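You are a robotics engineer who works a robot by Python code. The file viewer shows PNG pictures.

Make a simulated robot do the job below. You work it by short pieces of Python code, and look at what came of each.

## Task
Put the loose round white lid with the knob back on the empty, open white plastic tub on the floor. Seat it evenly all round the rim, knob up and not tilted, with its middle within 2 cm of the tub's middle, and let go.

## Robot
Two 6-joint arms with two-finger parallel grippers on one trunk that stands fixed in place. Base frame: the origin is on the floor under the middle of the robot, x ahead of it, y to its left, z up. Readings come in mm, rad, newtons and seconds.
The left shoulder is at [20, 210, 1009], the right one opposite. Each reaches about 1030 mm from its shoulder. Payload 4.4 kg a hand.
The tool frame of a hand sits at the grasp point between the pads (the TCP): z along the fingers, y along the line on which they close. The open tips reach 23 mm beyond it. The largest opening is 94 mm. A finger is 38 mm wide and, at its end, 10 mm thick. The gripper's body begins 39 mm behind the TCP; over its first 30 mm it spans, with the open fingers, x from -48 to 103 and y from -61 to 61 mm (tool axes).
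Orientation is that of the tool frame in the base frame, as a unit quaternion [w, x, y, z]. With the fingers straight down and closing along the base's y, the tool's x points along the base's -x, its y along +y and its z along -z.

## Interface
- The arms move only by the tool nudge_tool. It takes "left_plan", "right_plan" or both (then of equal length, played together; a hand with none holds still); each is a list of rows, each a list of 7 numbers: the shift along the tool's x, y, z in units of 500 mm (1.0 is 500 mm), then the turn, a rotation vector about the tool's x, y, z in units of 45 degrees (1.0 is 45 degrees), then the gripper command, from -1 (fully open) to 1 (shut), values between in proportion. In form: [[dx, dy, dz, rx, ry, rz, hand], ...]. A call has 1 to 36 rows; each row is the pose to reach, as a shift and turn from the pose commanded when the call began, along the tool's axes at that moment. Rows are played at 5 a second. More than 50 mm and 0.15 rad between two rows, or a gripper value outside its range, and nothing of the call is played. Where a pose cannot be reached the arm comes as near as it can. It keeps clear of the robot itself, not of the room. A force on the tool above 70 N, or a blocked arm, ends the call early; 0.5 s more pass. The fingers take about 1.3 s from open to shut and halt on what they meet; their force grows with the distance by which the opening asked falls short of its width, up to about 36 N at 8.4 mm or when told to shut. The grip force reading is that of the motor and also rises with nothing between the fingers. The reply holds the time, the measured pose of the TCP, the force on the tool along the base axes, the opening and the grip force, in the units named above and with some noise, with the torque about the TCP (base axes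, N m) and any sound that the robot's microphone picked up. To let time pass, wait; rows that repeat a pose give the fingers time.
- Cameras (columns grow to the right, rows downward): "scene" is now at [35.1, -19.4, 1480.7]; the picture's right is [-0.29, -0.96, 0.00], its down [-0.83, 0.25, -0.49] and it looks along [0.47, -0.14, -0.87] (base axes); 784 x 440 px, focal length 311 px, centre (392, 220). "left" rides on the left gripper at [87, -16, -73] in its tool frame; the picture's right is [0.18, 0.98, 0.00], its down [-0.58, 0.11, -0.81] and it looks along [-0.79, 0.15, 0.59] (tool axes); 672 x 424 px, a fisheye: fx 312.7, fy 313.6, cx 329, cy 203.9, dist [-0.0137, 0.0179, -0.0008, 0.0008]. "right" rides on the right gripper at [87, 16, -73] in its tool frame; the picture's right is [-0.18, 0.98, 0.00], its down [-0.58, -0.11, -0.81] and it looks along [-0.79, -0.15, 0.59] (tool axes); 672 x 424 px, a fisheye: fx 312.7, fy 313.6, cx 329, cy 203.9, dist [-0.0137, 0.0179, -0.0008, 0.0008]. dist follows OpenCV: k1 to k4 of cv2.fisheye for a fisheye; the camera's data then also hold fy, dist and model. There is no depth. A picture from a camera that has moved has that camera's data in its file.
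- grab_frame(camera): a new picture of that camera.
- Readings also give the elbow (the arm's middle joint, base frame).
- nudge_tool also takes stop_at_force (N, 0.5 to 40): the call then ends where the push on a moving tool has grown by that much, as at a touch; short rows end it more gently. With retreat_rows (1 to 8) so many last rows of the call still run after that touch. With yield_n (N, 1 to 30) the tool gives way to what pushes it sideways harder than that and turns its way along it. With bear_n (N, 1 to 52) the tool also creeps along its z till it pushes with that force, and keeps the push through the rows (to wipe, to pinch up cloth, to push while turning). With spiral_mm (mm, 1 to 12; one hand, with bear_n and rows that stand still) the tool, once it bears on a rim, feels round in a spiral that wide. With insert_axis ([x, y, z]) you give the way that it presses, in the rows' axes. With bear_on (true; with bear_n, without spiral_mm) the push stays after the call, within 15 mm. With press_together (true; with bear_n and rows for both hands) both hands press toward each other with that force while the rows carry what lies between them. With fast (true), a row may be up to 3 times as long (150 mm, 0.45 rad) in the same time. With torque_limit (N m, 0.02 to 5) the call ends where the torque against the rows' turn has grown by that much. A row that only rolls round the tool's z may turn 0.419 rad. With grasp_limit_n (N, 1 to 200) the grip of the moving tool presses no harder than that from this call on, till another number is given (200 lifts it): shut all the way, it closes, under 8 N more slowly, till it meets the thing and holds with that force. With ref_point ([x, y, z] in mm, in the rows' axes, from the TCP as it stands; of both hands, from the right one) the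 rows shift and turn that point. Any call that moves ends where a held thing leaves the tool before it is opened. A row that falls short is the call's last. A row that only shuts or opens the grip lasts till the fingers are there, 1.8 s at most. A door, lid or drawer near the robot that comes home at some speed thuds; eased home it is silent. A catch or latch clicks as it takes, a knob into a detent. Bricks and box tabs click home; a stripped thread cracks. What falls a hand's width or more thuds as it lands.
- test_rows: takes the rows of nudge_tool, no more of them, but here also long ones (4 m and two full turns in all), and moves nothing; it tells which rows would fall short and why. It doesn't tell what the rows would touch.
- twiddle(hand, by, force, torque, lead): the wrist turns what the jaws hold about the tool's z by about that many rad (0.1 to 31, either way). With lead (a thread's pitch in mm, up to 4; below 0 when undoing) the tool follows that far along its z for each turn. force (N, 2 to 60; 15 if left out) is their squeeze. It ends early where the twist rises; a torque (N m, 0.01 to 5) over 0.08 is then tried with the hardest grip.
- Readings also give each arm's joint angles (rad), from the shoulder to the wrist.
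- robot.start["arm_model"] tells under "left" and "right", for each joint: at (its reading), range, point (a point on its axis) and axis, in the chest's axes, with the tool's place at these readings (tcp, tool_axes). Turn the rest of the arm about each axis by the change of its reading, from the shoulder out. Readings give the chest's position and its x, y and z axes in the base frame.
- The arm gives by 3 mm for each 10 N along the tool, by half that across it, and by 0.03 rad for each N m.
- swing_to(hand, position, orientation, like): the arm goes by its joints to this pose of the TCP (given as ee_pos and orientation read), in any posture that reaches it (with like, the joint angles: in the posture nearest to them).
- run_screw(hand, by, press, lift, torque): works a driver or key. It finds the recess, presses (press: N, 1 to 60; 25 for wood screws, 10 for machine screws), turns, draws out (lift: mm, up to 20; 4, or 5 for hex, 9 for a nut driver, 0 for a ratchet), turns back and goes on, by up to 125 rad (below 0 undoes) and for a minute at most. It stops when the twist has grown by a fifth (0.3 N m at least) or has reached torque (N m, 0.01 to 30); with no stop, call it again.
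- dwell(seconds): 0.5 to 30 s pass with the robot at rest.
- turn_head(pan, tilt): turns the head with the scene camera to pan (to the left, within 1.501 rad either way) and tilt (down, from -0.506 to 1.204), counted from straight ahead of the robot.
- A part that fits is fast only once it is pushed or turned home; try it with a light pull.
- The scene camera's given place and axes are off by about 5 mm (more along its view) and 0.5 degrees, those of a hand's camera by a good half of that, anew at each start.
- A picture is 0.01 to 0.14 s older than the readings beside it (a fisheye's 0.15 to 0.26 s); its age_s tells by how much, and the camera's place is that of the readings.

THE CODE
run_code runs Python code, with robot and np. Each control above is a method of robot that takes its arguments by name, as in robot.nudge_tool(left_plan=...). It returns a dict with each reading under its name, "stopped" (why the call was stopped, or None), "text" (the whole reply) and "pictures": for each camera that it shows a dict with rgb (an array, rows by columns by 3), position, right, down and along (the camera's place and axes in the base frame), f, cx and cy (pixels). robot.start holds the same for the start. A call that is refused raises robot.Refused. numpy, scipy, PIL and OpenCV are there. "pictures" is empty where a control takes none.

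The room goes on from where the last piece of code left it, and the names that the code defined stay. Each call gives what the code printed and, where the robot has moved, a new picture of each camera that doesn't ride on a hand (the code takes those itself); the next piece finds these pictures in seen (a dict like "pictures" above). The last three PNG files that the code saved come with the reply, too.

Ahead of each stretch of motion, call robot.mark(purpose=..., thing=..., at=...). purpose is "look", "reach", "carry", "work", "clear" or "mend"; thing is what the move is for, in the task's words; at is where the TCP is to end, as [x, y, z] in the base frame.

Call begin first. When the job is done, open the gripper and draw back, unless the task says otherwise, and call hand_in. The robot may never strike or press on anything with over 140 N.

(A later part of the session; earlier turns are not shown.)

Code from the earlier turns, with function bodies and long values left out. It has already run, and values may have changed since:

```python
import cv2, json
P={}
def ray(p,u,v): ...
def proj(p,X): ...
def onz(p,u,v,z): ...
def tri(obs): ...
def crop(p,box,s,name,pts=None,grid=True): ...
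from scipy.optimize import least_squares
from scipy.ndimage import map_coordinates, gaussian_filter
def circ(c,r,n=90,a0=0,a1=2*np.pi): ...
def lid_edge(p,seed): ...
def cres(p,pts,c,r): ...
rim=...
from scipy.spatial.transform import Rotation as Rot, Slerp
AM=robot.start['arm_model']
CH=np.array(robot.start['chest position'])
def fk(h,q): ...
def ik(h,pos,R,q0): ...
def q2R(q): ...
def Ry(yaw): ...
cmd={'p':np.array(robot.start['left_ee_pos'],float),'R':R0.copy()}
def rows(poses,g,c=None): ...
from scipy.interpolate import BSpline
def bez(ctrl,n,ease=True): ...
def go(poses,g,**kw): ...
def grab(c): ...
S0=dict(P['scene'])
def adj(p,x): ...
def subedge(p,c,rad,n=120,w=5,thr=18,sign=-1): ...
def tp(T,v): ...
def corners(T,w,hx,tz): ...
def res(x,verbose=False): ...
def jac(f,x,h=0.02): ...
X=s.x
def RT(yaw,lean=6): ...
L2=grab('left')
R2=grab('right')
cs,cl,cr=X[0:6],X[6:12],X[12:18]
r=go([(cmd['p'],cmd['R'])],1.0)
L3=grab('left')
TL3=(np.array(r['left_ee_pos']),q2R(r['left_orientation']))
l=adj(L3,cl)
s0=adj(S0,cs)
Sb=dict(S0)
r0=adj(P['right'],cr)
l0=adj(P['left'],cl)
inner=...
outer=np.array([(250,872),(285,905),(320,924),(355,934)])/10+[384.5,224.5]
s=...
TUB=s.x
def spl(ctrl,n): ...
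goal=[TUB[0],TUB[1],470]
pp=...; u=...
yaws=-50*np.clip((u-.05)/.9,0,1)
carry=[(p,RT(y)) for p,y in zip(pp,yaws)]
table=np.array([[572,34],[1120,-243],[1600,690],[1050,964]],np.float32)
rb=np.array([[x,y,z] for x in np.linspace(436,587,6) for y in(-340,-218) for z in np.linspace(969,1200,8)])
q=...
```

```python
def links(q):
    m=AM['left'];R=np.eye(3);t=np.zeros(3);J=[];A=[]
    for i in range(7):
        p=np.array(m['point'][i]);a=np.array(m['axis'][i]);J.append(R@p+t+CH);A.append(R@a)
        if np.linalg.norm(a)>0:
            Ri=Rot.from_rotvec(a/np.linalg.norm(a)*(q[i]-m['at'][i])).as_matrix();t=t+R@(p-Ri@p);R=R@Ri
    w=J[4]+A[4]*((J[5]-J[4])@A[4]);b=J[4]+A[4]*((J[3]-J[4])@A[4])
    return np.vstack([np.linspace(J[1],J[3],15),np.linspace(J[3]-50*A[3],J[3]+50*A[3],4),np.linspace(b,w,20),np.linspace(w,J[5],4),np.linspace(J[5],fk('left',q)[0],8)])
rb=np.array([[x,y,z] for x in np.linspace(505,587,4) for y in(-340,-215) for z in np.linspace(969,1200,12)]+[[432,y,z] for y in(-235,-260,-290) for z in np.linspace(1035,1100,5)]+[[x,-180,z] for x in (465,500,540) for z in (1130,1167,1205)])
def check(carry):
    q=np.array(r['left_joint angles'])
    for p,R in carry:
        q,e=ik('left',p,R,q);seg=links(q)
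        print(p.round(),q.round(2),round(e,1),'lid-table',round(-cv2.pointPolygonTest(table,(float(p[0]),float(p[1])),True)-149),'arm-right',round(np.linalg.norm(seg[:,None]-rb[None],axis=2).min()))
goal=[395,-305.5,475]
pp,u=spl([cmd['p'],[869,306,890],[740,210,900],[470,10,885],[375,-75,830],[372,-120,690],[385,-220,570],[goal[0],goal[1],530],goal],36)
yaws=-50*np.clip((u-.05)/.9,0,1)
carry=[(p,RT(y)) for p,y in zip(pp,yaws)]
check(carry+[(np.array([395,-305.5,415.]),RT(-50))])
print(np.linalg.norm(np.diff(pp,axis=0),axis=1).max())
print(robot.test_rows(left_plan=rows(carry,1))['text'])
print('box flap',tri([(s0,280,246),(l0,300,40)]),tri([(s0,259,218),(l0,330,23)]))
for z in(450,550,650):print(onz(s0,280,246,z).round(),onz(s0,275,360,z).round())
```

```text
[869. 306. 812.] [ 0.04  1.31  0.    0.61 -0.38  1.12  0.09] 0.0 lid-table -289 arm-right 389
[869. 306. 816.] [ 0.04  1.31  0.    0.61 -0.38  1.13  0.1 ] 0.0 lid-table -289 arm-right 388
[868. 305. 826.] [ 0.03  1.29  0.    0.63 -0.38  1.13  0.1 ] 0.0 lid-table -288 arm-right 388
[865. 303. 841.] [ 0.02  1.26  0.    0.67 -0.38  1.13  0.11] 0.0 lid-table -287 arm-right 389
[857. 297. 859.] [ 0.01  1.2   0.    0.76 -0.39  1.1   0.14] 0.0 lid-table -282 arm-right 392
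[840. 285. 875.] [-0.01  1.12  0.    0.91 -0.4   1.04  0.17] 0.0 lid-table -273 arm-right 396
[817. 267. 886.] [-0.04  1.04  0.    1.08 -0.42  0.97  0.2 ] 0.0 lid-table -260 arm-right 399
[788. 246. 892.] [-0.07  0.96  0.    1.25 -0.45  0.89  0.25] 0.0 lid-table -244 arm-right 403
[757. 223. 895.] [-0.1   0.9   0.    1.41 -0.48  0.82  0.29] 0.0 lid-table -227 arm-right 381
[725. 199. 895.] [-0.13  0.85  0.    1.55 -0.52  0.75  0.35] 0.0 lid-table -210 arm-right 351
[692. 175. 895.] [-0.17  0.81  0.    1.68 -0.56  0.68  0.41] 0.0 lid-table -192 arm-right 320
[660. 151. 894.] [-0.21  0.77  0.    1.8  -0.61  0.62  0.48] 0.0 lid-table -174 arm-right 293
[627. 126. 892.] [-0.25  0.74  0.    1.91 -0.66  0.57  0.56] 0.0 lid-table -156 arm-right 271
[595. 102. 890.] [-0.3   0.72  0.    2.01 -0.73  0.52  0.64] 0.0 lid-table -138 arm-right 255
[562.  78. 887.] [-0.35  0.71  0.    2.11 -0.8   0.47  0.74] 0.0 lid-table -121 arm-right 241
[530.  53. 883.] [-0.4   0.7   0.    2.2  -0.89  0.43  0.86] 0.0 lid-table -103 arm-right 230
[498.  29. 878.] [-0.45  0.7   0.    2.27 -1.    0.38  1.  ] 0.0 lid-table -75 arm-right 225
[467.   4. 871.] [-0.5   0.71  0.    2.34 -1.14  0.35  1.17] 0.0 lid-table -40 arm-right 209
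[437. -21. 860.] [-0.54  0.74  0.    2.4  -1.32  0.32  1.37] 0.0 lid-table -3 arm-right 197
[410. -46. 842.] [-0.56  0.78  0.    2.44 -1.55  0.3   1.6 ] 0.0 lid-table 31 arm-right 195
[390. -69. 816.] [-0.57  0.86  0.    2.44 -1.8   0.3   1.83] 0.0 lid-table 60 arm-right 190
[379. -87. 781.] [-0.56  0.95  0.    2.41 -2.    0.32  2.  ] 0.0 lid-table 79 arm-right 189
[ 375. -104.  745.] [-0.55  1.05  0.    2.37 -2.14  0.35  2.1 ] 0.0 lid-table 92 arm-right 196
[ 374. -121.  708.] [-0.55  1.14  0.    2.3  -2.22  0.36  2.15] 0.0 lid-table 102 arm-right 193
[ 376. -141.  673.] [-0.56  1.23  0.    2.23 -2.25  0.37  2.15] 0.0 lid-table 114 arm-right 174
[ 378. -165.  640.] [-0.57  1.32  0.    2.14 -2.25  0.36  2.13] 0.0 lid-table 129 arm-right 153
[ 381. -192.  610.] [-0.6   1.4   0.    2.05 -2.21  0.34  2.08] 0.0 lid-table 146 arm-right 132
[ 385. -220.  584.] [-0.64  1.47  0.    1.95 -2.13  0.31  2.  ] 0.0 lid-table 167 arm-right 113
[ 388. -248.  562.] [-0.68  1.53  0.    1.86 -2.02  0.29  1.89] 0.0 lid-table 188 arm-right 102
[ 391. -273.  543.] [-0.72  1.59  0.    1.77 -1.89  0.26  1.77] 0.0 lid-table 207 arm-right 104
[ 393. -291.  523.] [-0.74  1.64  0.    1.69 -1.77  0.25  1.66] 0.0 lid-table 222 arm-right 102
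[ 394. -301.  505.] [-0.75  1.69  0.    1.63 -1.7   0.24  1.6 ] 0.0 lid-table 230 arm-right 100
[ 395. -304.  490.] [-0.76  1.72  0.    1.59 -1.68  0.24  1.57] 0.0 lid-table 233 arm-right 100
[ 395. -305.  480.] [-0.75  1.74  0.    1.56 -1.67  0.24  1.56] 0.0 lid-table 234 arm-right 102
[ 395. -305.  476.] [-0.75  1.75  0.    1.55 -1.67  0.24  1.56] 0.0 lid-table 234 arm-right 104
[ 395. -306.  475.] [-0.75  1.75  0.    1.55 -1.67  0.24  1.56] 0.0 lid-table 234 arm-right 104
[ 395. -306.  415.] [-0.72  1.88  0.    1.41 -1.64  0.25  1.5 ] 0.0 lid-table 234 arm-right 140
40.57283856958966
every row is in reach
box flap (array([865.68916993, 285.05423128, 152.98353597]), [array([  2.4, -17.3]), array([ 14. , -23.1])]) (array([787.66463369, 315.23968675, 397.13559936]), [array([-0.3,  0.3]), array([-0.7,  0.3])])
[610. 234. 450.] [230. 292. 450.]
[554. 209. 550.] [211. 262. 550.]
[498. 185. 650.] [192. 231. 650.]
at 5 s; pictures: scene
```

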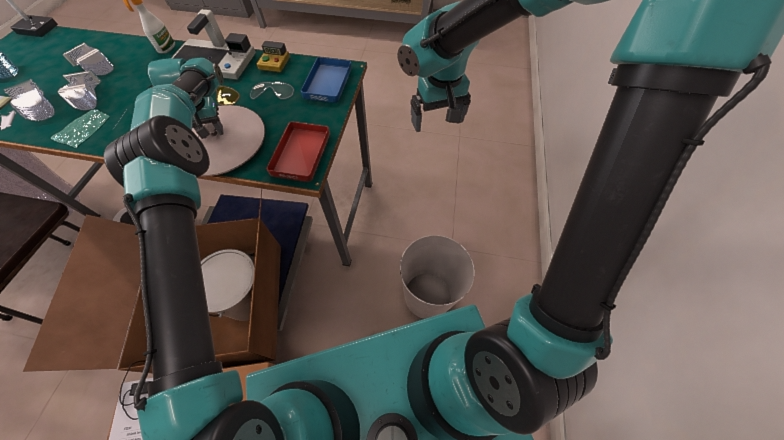

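```python
robot.mark(purpose='carry',thing='white lid to the open white tub',at=goal)
r=go(carry,1.0)
L4=grab('left');R4=grab('right');S4=grab('scene');TL4=(np.array(r['left_ee_pos']),q2R(r['left_orientation']))
def held(T,pts): return (np.atleast_2d(pts)-TL3[0])@TL3[1]@T[1].T+T[0]
lidpts=circ(X[18:21],X[21])
crop(L4,(0,0,672,424),2,'a.png',[('blue',proj(adj(L4,cl),held(TL4,lidpts)))])
crop(S4,(380,205,505,330),8,'b.png',[('blue',proj(adj(S4,cs),held(TL4,lidpts))),('red',rim)])
```

```text
time_s: 12.7
left_ee_pos: [395.6, -305.3, 475.1]
left_orientation: [0.049, 0.423, 0.905, -0.023]
left_ft_force: [0.6, -0.5, -1.1]
left_torque: [0.0, 0.01, 0.02]
left_width: 39.1
left_grasp_force: 36.2
left_joint angles: [-0.747, 1.752, 0.0, 1.553, -1.693, 0.243, 1.573]
left_elbow: [352.3, -121.4, 994.2]
left joints allow a turn about the tool's z of: [4.538, -1.396]
at 13 s; pictures: scene, a.png, b.png
```

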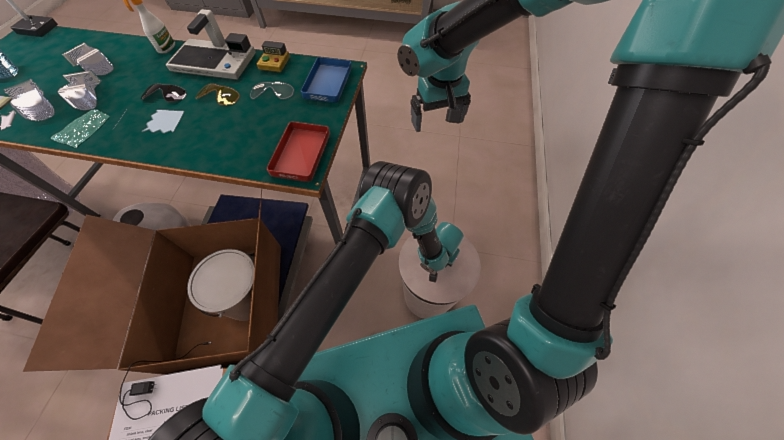

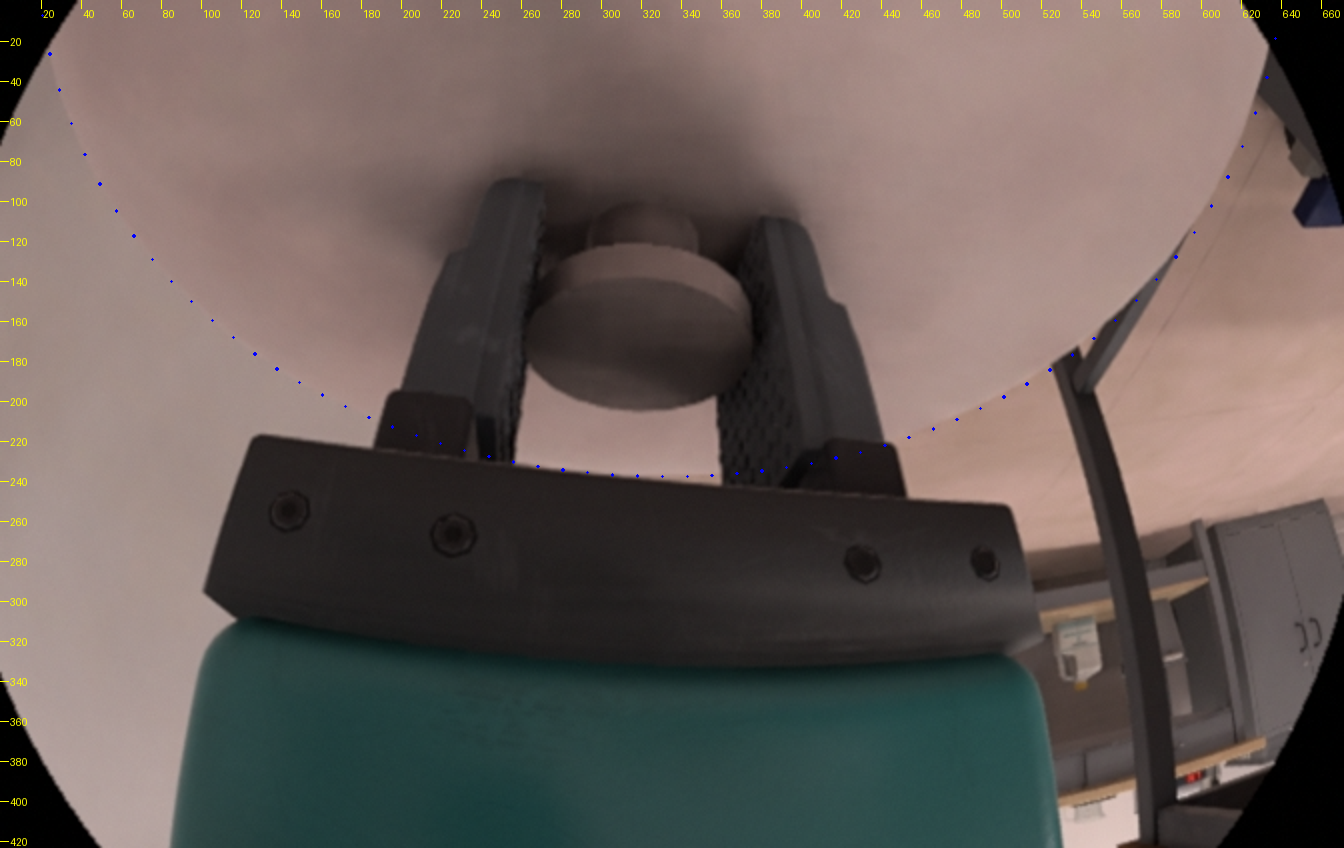

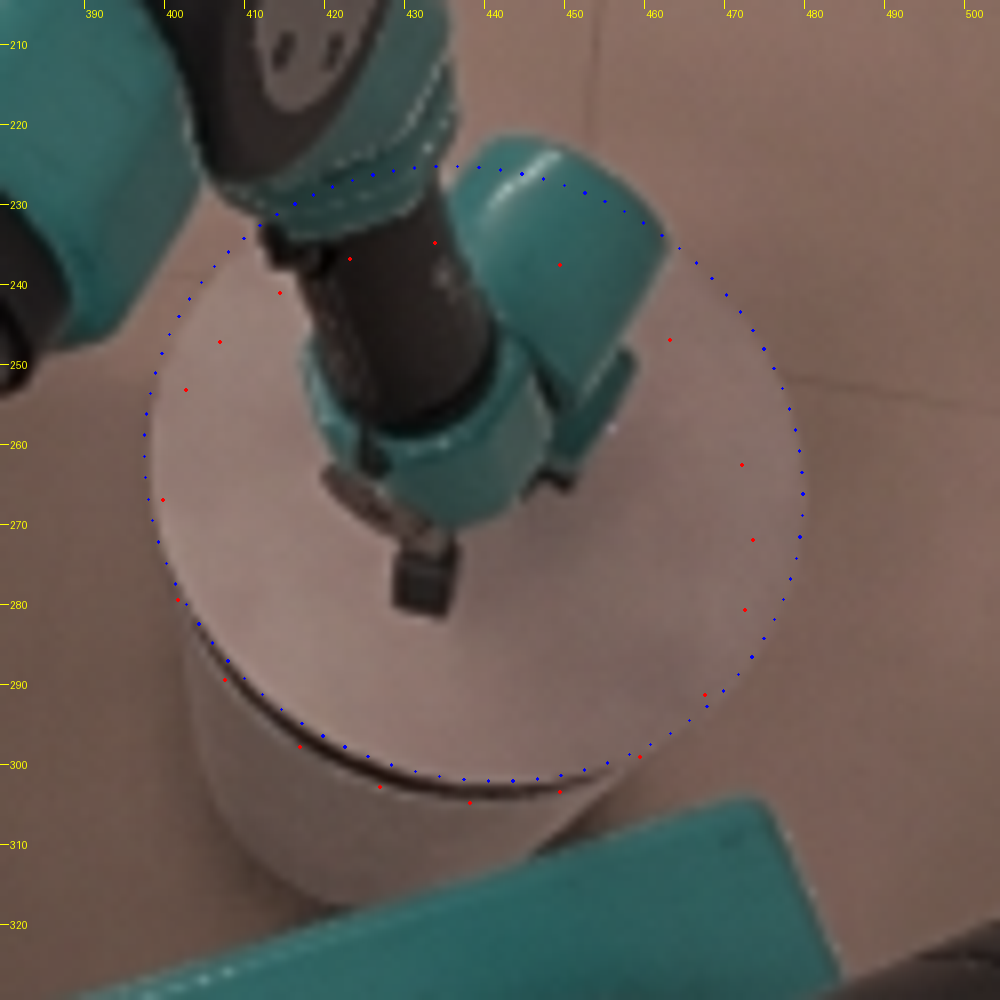

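```python
S4a=dict(S4);S4a['rgb']=np.mean([grab('scene')['rgb'].astype(float) for _ in range(8)],0)
Sb=dict(S4);Sb['rgb']=np.clip((S4a['rgb']-55)*2.6,0,255).astype(np.uint8)
crop(Sb,(385,215,490,320),10,'a.png')
c4=held(TL4,X[18:21])[0];print(c4)
s4=adj(S4a,cs)
g=np.stack([gaussian_filter(S4a['rgb'][...,k],.6) for k in range(3)],-1)
n=90;qq=proj(s4,circ(c4,X[21],n));cen=proj(s4,c4)[0];pts=[]
for p in qq:
    if p[1]<237:continue
    nn=(p-cen)/np.linalg.norm(p-cen);ss=np.arange(-2,2.01,.1);xy=p+ss[:,None]*nn
    v=np.stack([map_coordinates(g[...,k],[xy[:,1],xy[:,0]],order=3) for k in range(3)],1)
    d=-np.gradient(v[:,2],ss);j=d.argmax()
    if 2<j<len(ss)-3 and d[j]>2.5:pts.append(xy[j])
pts=np.array(pts)
s=least_squares(lambda x:cres(s4,pts,[x[0],x[1],c4[2]],x[2]),[395,-305,148],diff_step=1e-4,loss='soft_l1',f_scale=.3);print(len(pts),s.x,s.fun.round(1))
crop(Sb,(385,215,490,320),10,'b.png',[('blue',pts)])
```

```text
[ 396.5306855  -304.82323314  430.1870393 ]
64 [ 393.09737383 -305.41146045  147.34502642] [ 0.1  0.2 -0.   0.  -0.3 -0.   0.   0.2  0.  -0.1 -0.1  0.   0.1  0.   0.1 -0.   0.  -0.1 -0.2 -0.1 -0.2  0.1  0.   0.1  0.1  0.1  0.3  0.1  0.2
  0.   0.2 -0.1 -0.2 -0.1 -0.1 -0.4 -0.5  0.3 -0.1 -0.3  0.8  0.2  0.2 -0.1 -0.2  0.  -0.1  0.1 -0.  -0.2 -0.2  0.3  0.3 -0.1  0.2 -0.   0.1  0.1
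  0.2 -0.1  0.1 -0.2 -0.4 -0.1]
at 13 s; pictures: a.png, b.png
```

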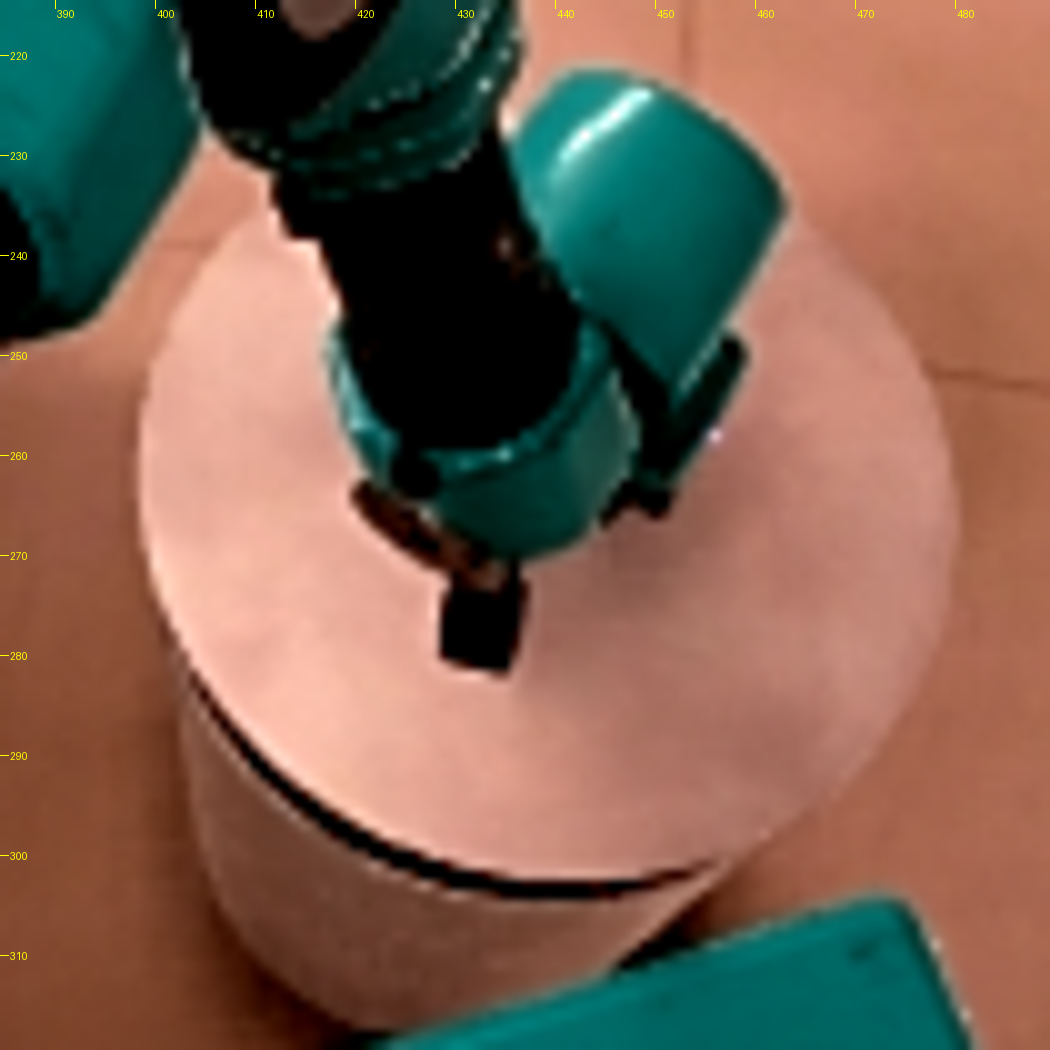

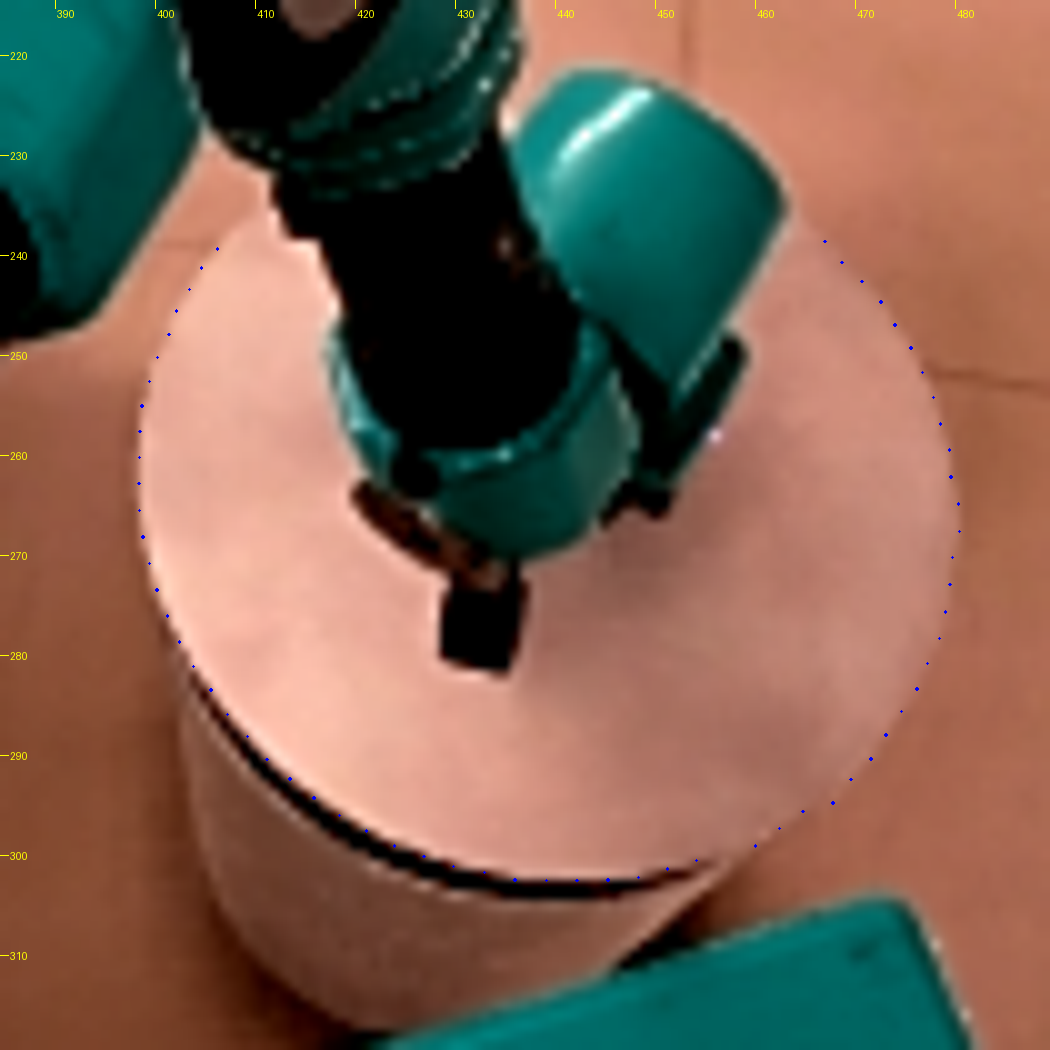

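```python
robot.mark(purpose='carry',thing='white lid onto the rim of the tub',at=[397.5,-306,414])
zs=list(np.arange(470,439,-5.))+[436.5,433.5]+list(np.arange(431,397,-2.))
p0=cmd['p'].copy()
poses=[(np.r_[p0[:2]+(np.array([397.5,-306.2])-p0[:2])*min(1,(i+1)/6),z],RT(-50)) for i,z in enumerate(zs)]
r=go(poses,1.0,stop_at_force=3)
L5=grab('left');S5=grab('scene');TL5=(np.array(r['left_ee_pos']),q2R(r['left_orientation']))
crop(L5,(0,0,672,424),2,'a.png',[('blue',proj(adj(L5,cl),held(TL5,lidpts)))])
S5a=dict(S5);S5a['rgb']=np.mean([grab('scene')['rgb'].astype(float) for _ in range(8)],0)
Sb=dict(S5);Sb['rgb']=np.clip((S5a['rgb']-45)*2.3,0,255).astype(np.uint8)
crop(Sb,(385,220,490,325),10,'b.png',[('red',rim),('green',outer)])
```

```text
time_s: 18.1
left_ee_pos: [396.4, -305.7, 407.4]
left_orientation: [0.048, 0.424, 0.904, -0.023]
left_ft_force: [-0.3, -0.8, -0.3]
left_torque: [-0.06, -0.11, -0.01]
left_width: 39.1
left_grasp_force: 35.9
left_joint angles: [-0.721, 1.901, 0.0, 1.379, -1.613, 0.246, 1.463]
left_elbow: [344.8, -122.2, 925.3]
left joints allow a turn about the tool's z of: [4.363, -1.571]
stopped in row 25 (left hand): the force on the tool changed by as much as was asked; the commanded pose now lies on the row's line, as far along as the tool got
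at 18 s; pictures: scene, a.png, b.png
```

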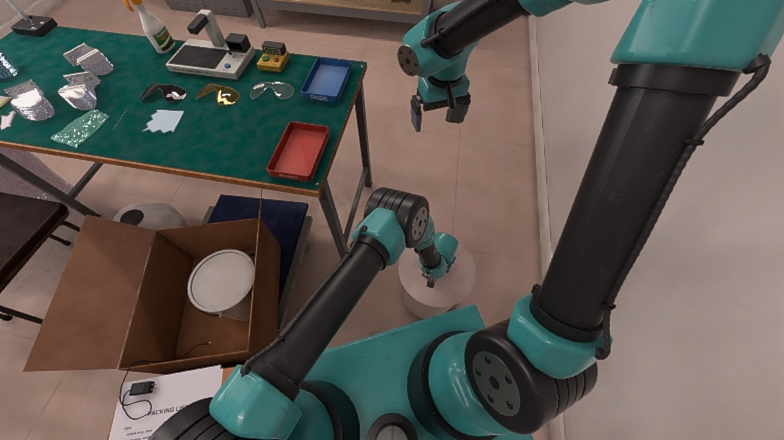

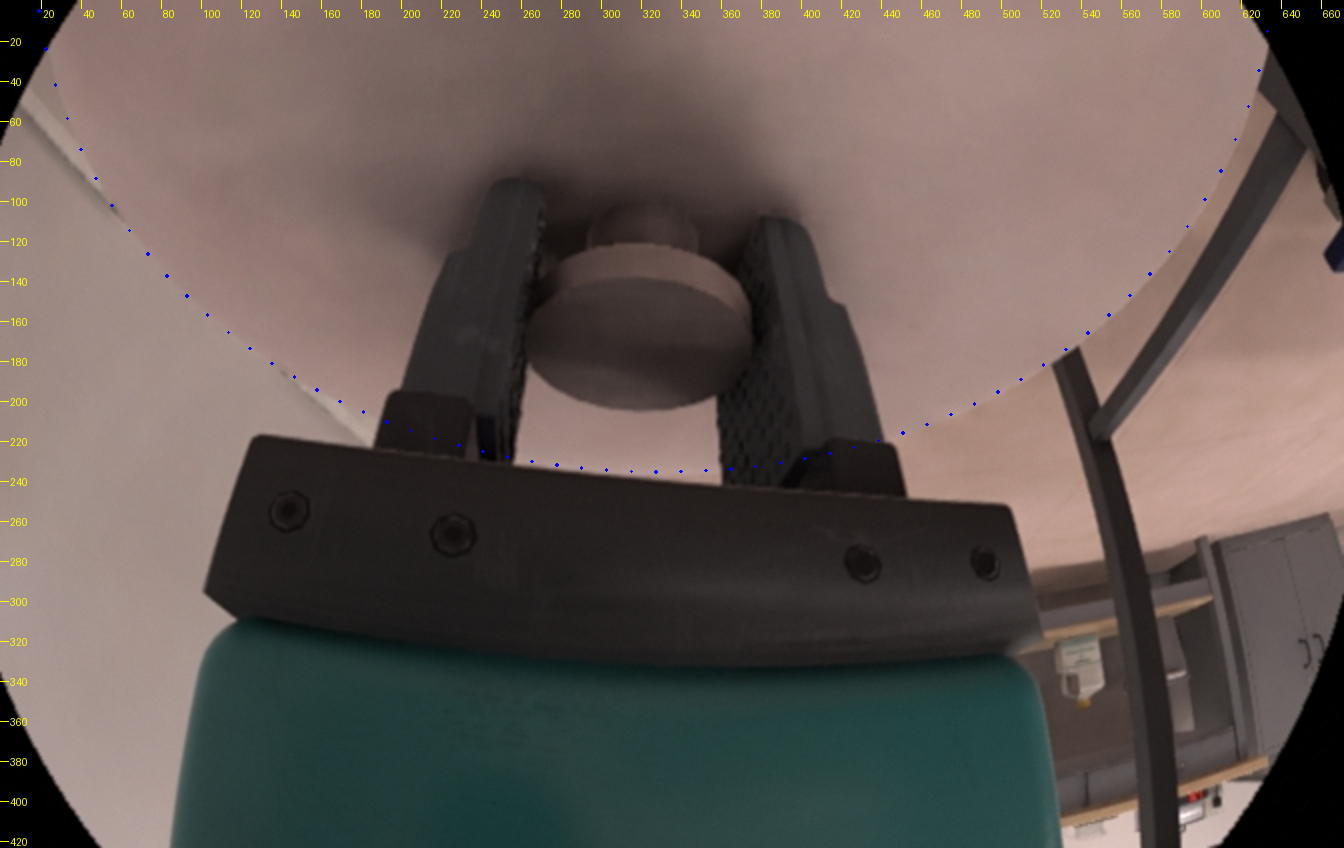

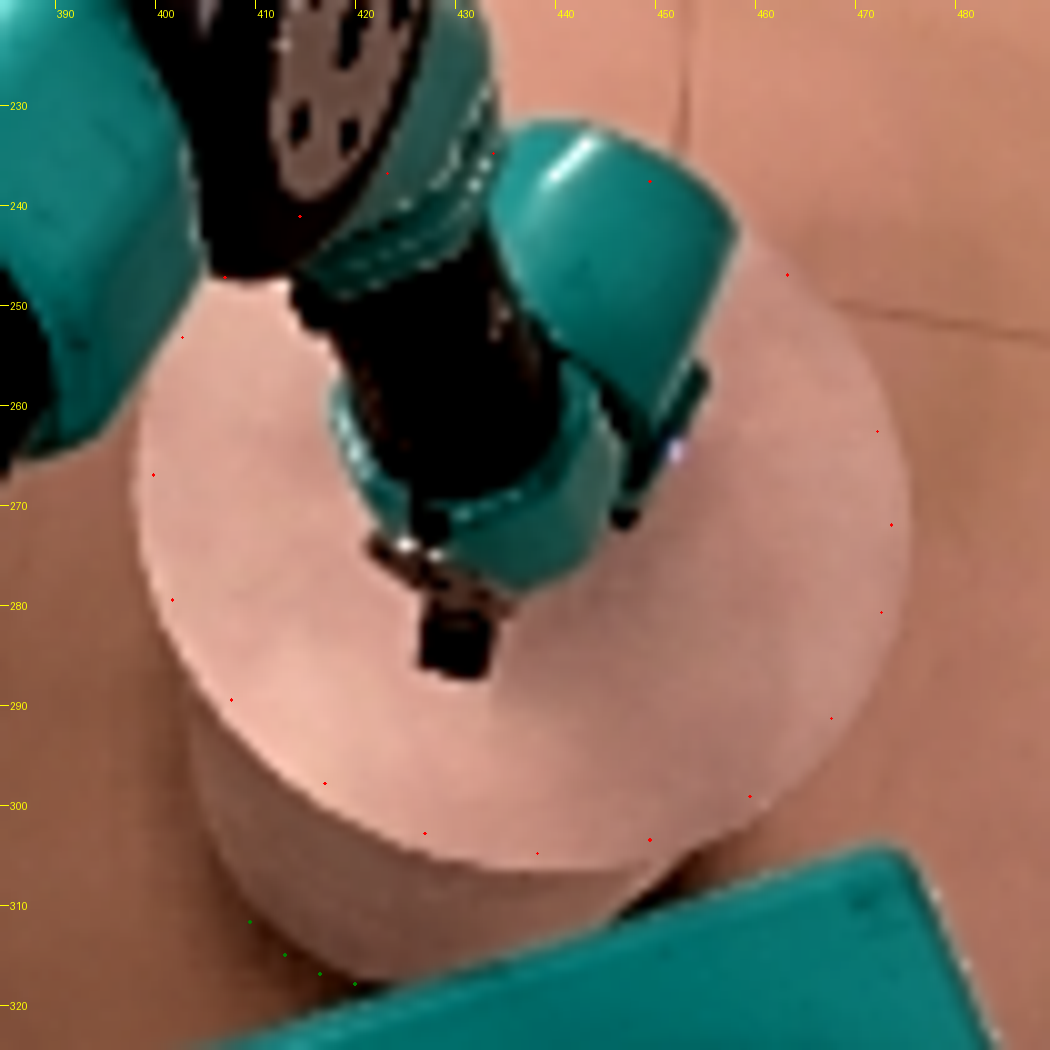

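```python
cmd['p']=np.array([397.5,-306.2,407.4]);cmd['R']=RT(-50)
robot.mark(purpose='work',thing='seat the white lid on the rim',at=[397.5,-306,404])
r=go([(cmd['p']-[0,0,d],RT(-50)) for d in (1.5,3,4,4,4)],1.0)
for i in range(3):
    x=robot.grab_frame(camera='left');print(x.get('left_ft_force'),x.get('left_torque'),x.get('left_ee_pos'),x.get('left_orientation'))
L6=grab('left');TL6=(np.array(r['left_ee_pos']),q2R(r['left_orientation']))
crop(L6,(0,0,672,424),2,'a.png',[('blue',proj(adj(L3,cl),lidpts))])
```

```text
time_s: 19.3
left_ee_pos: [396.6, -306.1, 407.4]
left_orientation: [0.05, 0.423, 0.904, -0.023]
left_ft_force: [1.0, -1.1, 7.3]
left_mean force: [-1.9, 1.77, 10.5]
left_torque: [-0.02, -0.08, -0.02]
left_width: 39.1
left_grasp_force: 36.1
left_joint angles: [-0.721, 1.901, 0.0, 1.377, -1.609, 0.244, 1.461]
left_elbow: [341.2, -120.9, 925.6]
left joints allow a turn about the tool's z of: [4.363, -1.571]
None None None None
None None None None
None None None None
at 19 s; pictures: scene, a.png
```

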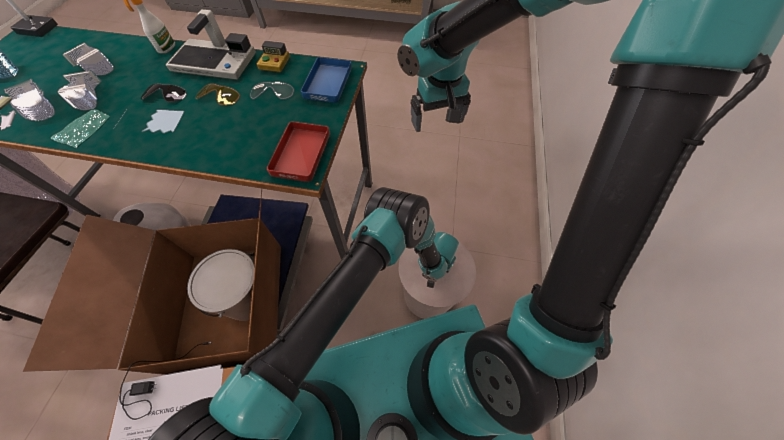

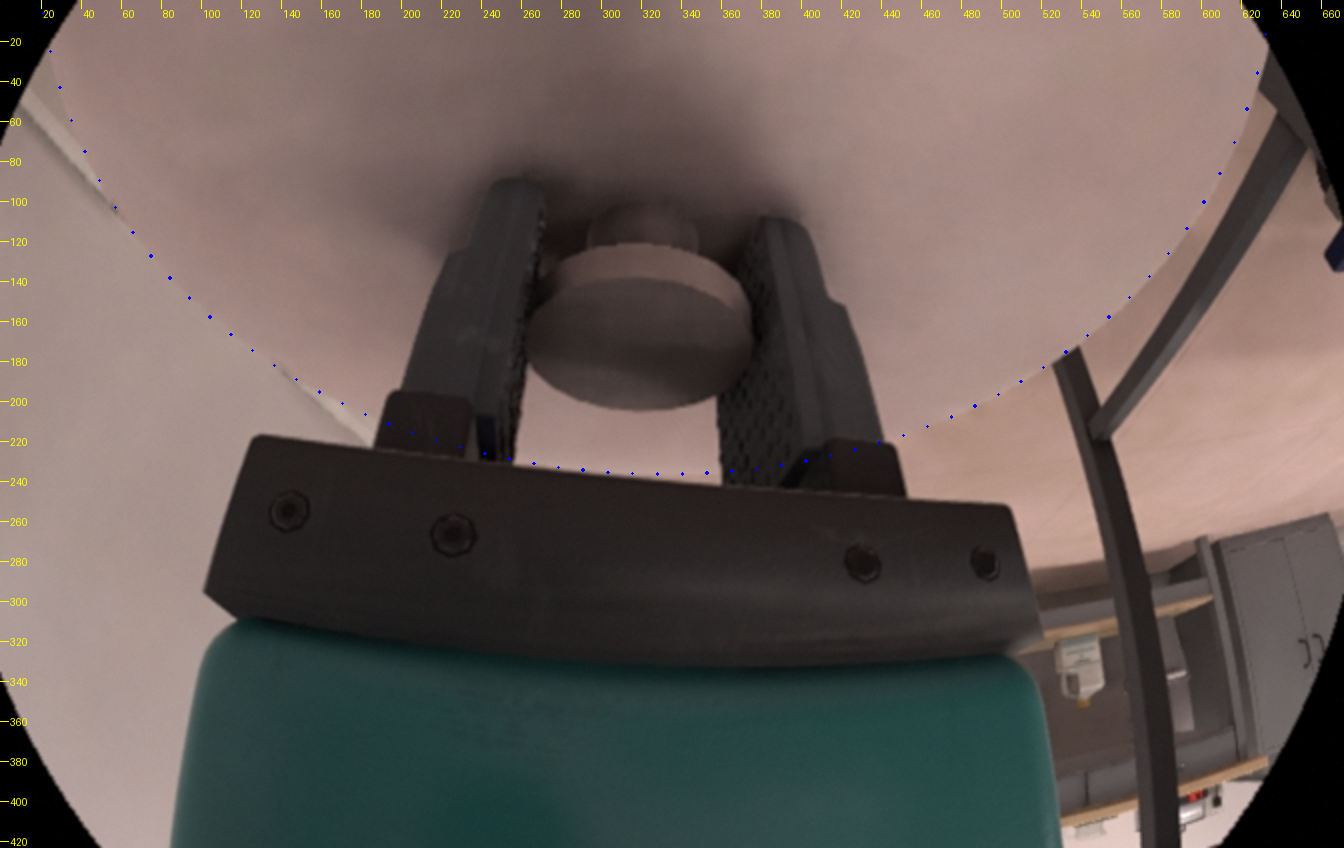

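```python
end=[372,-110,620]
a=np.array([397.3,-306.2,407.0])
pp,u=spl([a,a+[0,0,110],[388,-240,575],end],12)
poses=[(a,RT(-50)),(a,RT(-50))]+[(p,RT(-50)) for p in pp]
gs=[1.0,-.5]+list(-.5-.5*u)
print(robot.test_rows(left_plan=rows(poses,gs))['text'])
robot.mark(purpose='clear',thing='white lid on the tub',at=end)
r=go(poses,list(np.clip(gs,-1,1)))
L7=grab('left');S7=grab('scene')
S7a=dict(S7);S7a['rgb']=np.mean([grab('scene')['rgb'].astype(float) for _ in range(8)],0)
Sb=dict(S7);Sb['rgb']=np.clip((S7a['rgb']-45)*2.0,0,255).astype(np.uint8)
crop(Sb,(385,220,490,325),10,'b.png',[('red',rim),('green',outer)])
crop(L7,(0,0,672,424),2,'a.png',[('blue',proj(adj(L7,cl),held(TL6,lidpts)))])
```

```text
every row is in reach
time_s: 23.0
left_ee_pos: [372.7, -110.2, 619.6]
left_orientation: [0.047, 0.424, 0.904, -0.02]
left_ft_force: [-0.1, 0.1, -1.0]
left_torque: [0.0, 0.01, 0.0]
left_width: 94.0
left_grasp_force: 0.1
left_joint angles: [-0.426, 1.337, 0.0, 2.208, -2.452, 0.443, 2.047]
left_elbow: [443.4, 51.9, 1139.1]
left joints allow a turn about the tool's z of: [5.061, -0.873]
at 23 s; pictures: scene, b.png, a.png
```

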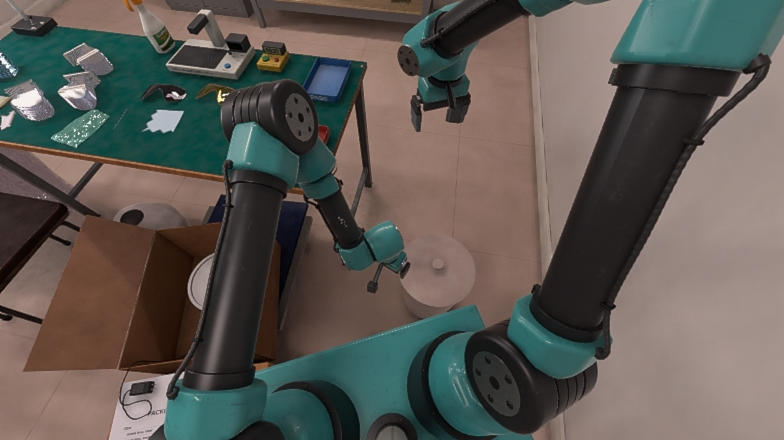

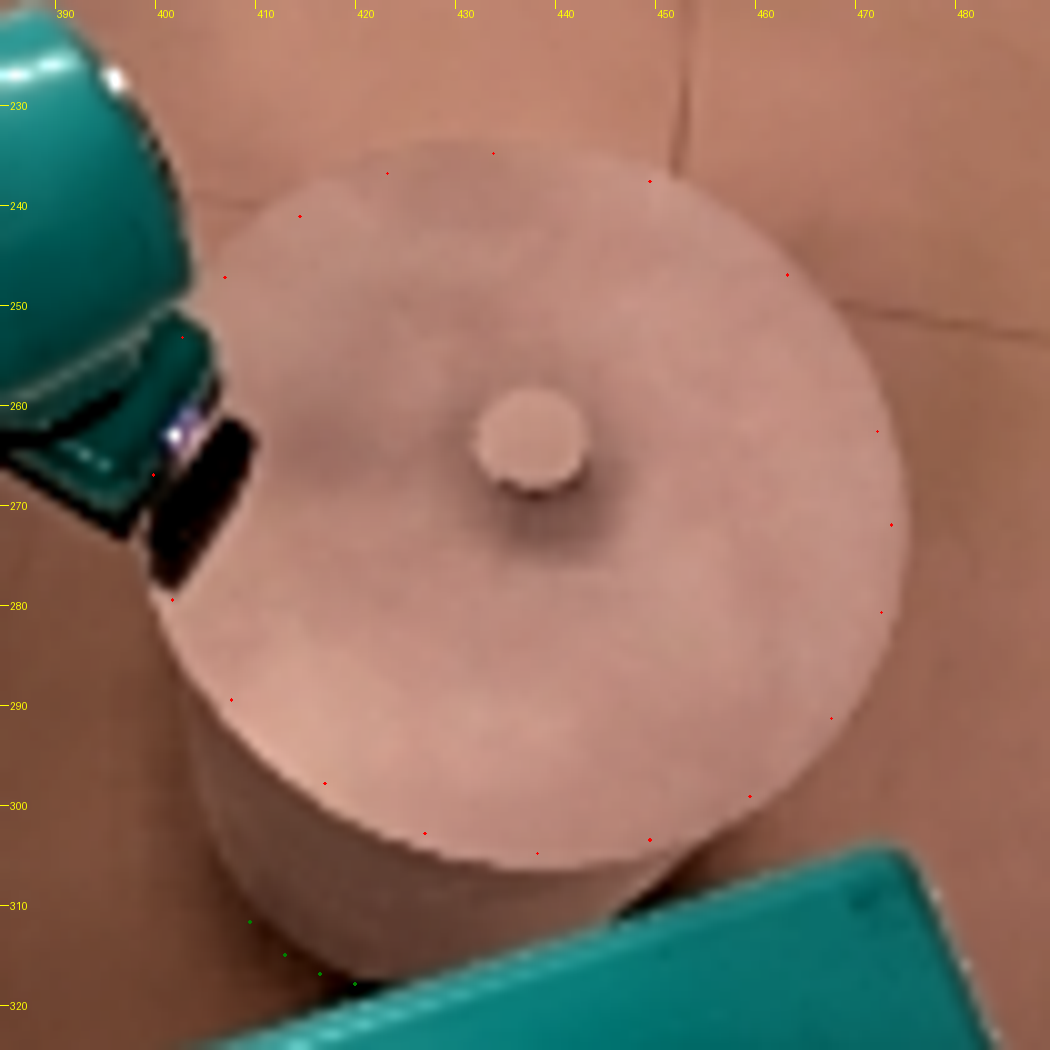

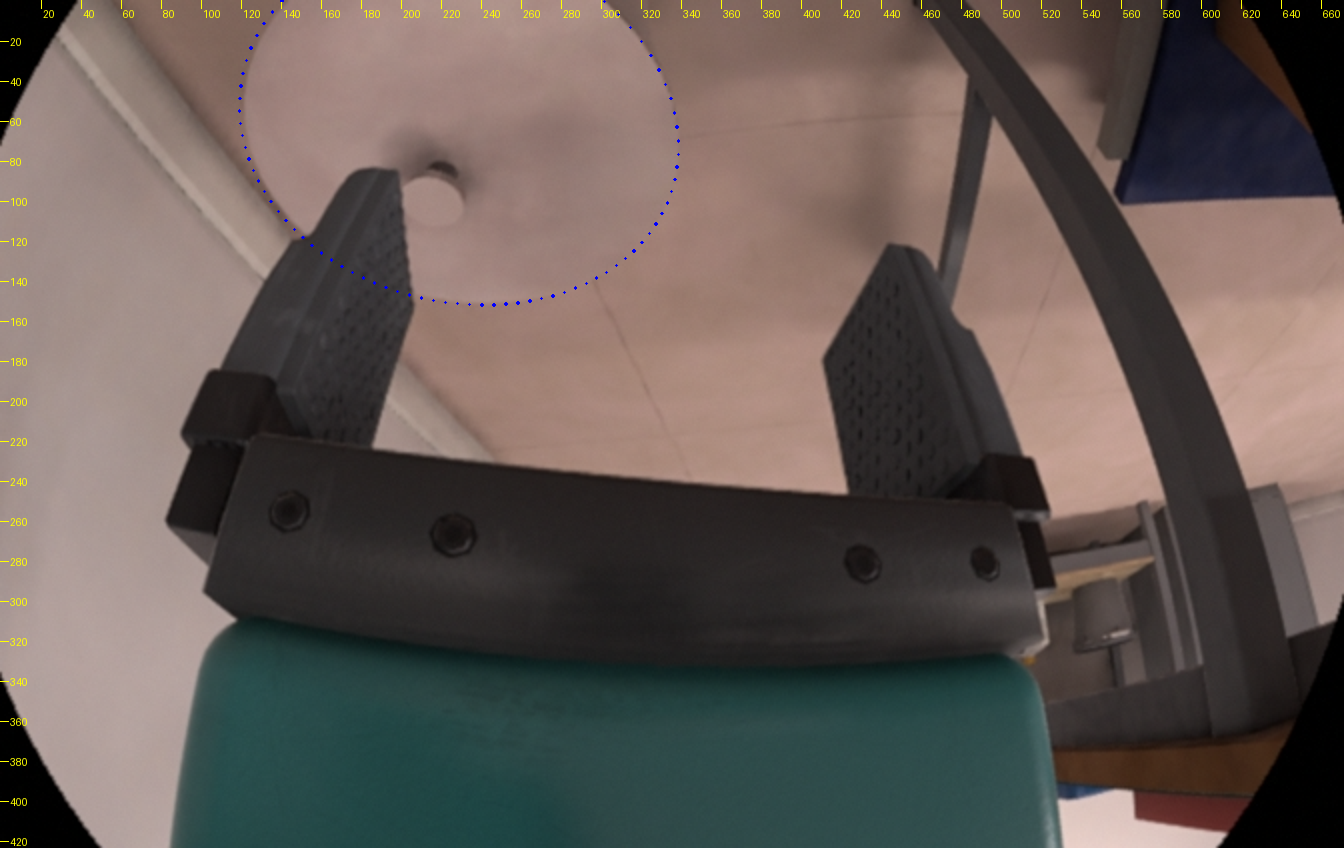

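```python
c6=held(TL6,X[18:21])[0]
def edgeB(p,c,w,thr):
    g=gaussian_filter(p['rgb'][...,2].astype(float),.7);qq=proj(p,circ(c,X[21],120));cen=proj(p,c)[0];o=[]
    for q_ in qq:
        if q_[1]<5:continue
        nn=(q_-cen)/np.linalg.norm(q_-cen);ss=np.arange(-w,w+.01,.1);xy=q_+ss[:,None]*nn
        v=map_coordinates(g,[xy[:,1],xy[:,0]],order=3);d=-np.gradient(v,ss);j=d.argmax()
        if 2<j<len(ss)-3 and d[j]>thr and v[0]>90:o.append(xy[j])
    return np.array(o)
s7=adj(S7a,cs);l7=adj(L7,cl);a7=edgeB(s7,c6,2,1.5);b7=edgeB(l7,c6,5,2)
s=least_squares(lambda x:cres(s7,a7,[x[0],x[1],c6[2]],x[2]),[395,-305,148],diff_step=1e-4,loss='soft_l1',f_scale=.3)
t=least_squares(lambda x:cres(s0,rim,[x[0],x[1],c6[2]-3],x[2]),[395,-305,140],diff_step=1e-4)
print('lid',s.x.round(1),'rim',t.x.round(1),'offset',np.linalg.norm(s.x[:2]-t.x[:2]).round(1),'from tub foot',np.linalg.norm(s.x[:2]-TUB[:2]).round(1))
def tres(x):
    n=np.array([x[3],x[4],1.]);n/=np.linalg.norm(n);o=l7['position'];D=np.array([ray(l7,*p) for p in b7])
    Q=o+D*(((x[:3]-o)@n)/(D@n))[:,None];return np.linalg.norm(Q-x[:3],axis=1)-X[21]
s=least_squares(tres,np.r_[c6,0,0],loss='soft_l1',f_scale=.5);print(len(b7),s.x[:3].round(1),'tilt deg',np.degrees(np.hypot(*s.x[3:])).round(2))
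nrm=TL6[1]@TL3[1].T@[0,0,1];print('tilt from hand pose',np.degrees(np.arccos(nrm[2])).round(2))
```

```text
lid [ 397.8 -305.5  147.2] rim [ 397.4 -307.4  141. ] offset 2.0 from tub foot 3.1
63 [ 400.  -307.4  358.1] tilt deg 0.05
tilt from hand pose 0.14
at 23 s; pictures: none, as the robot has not moved
```

Request:
hand_in()

```text
Handed in.
```

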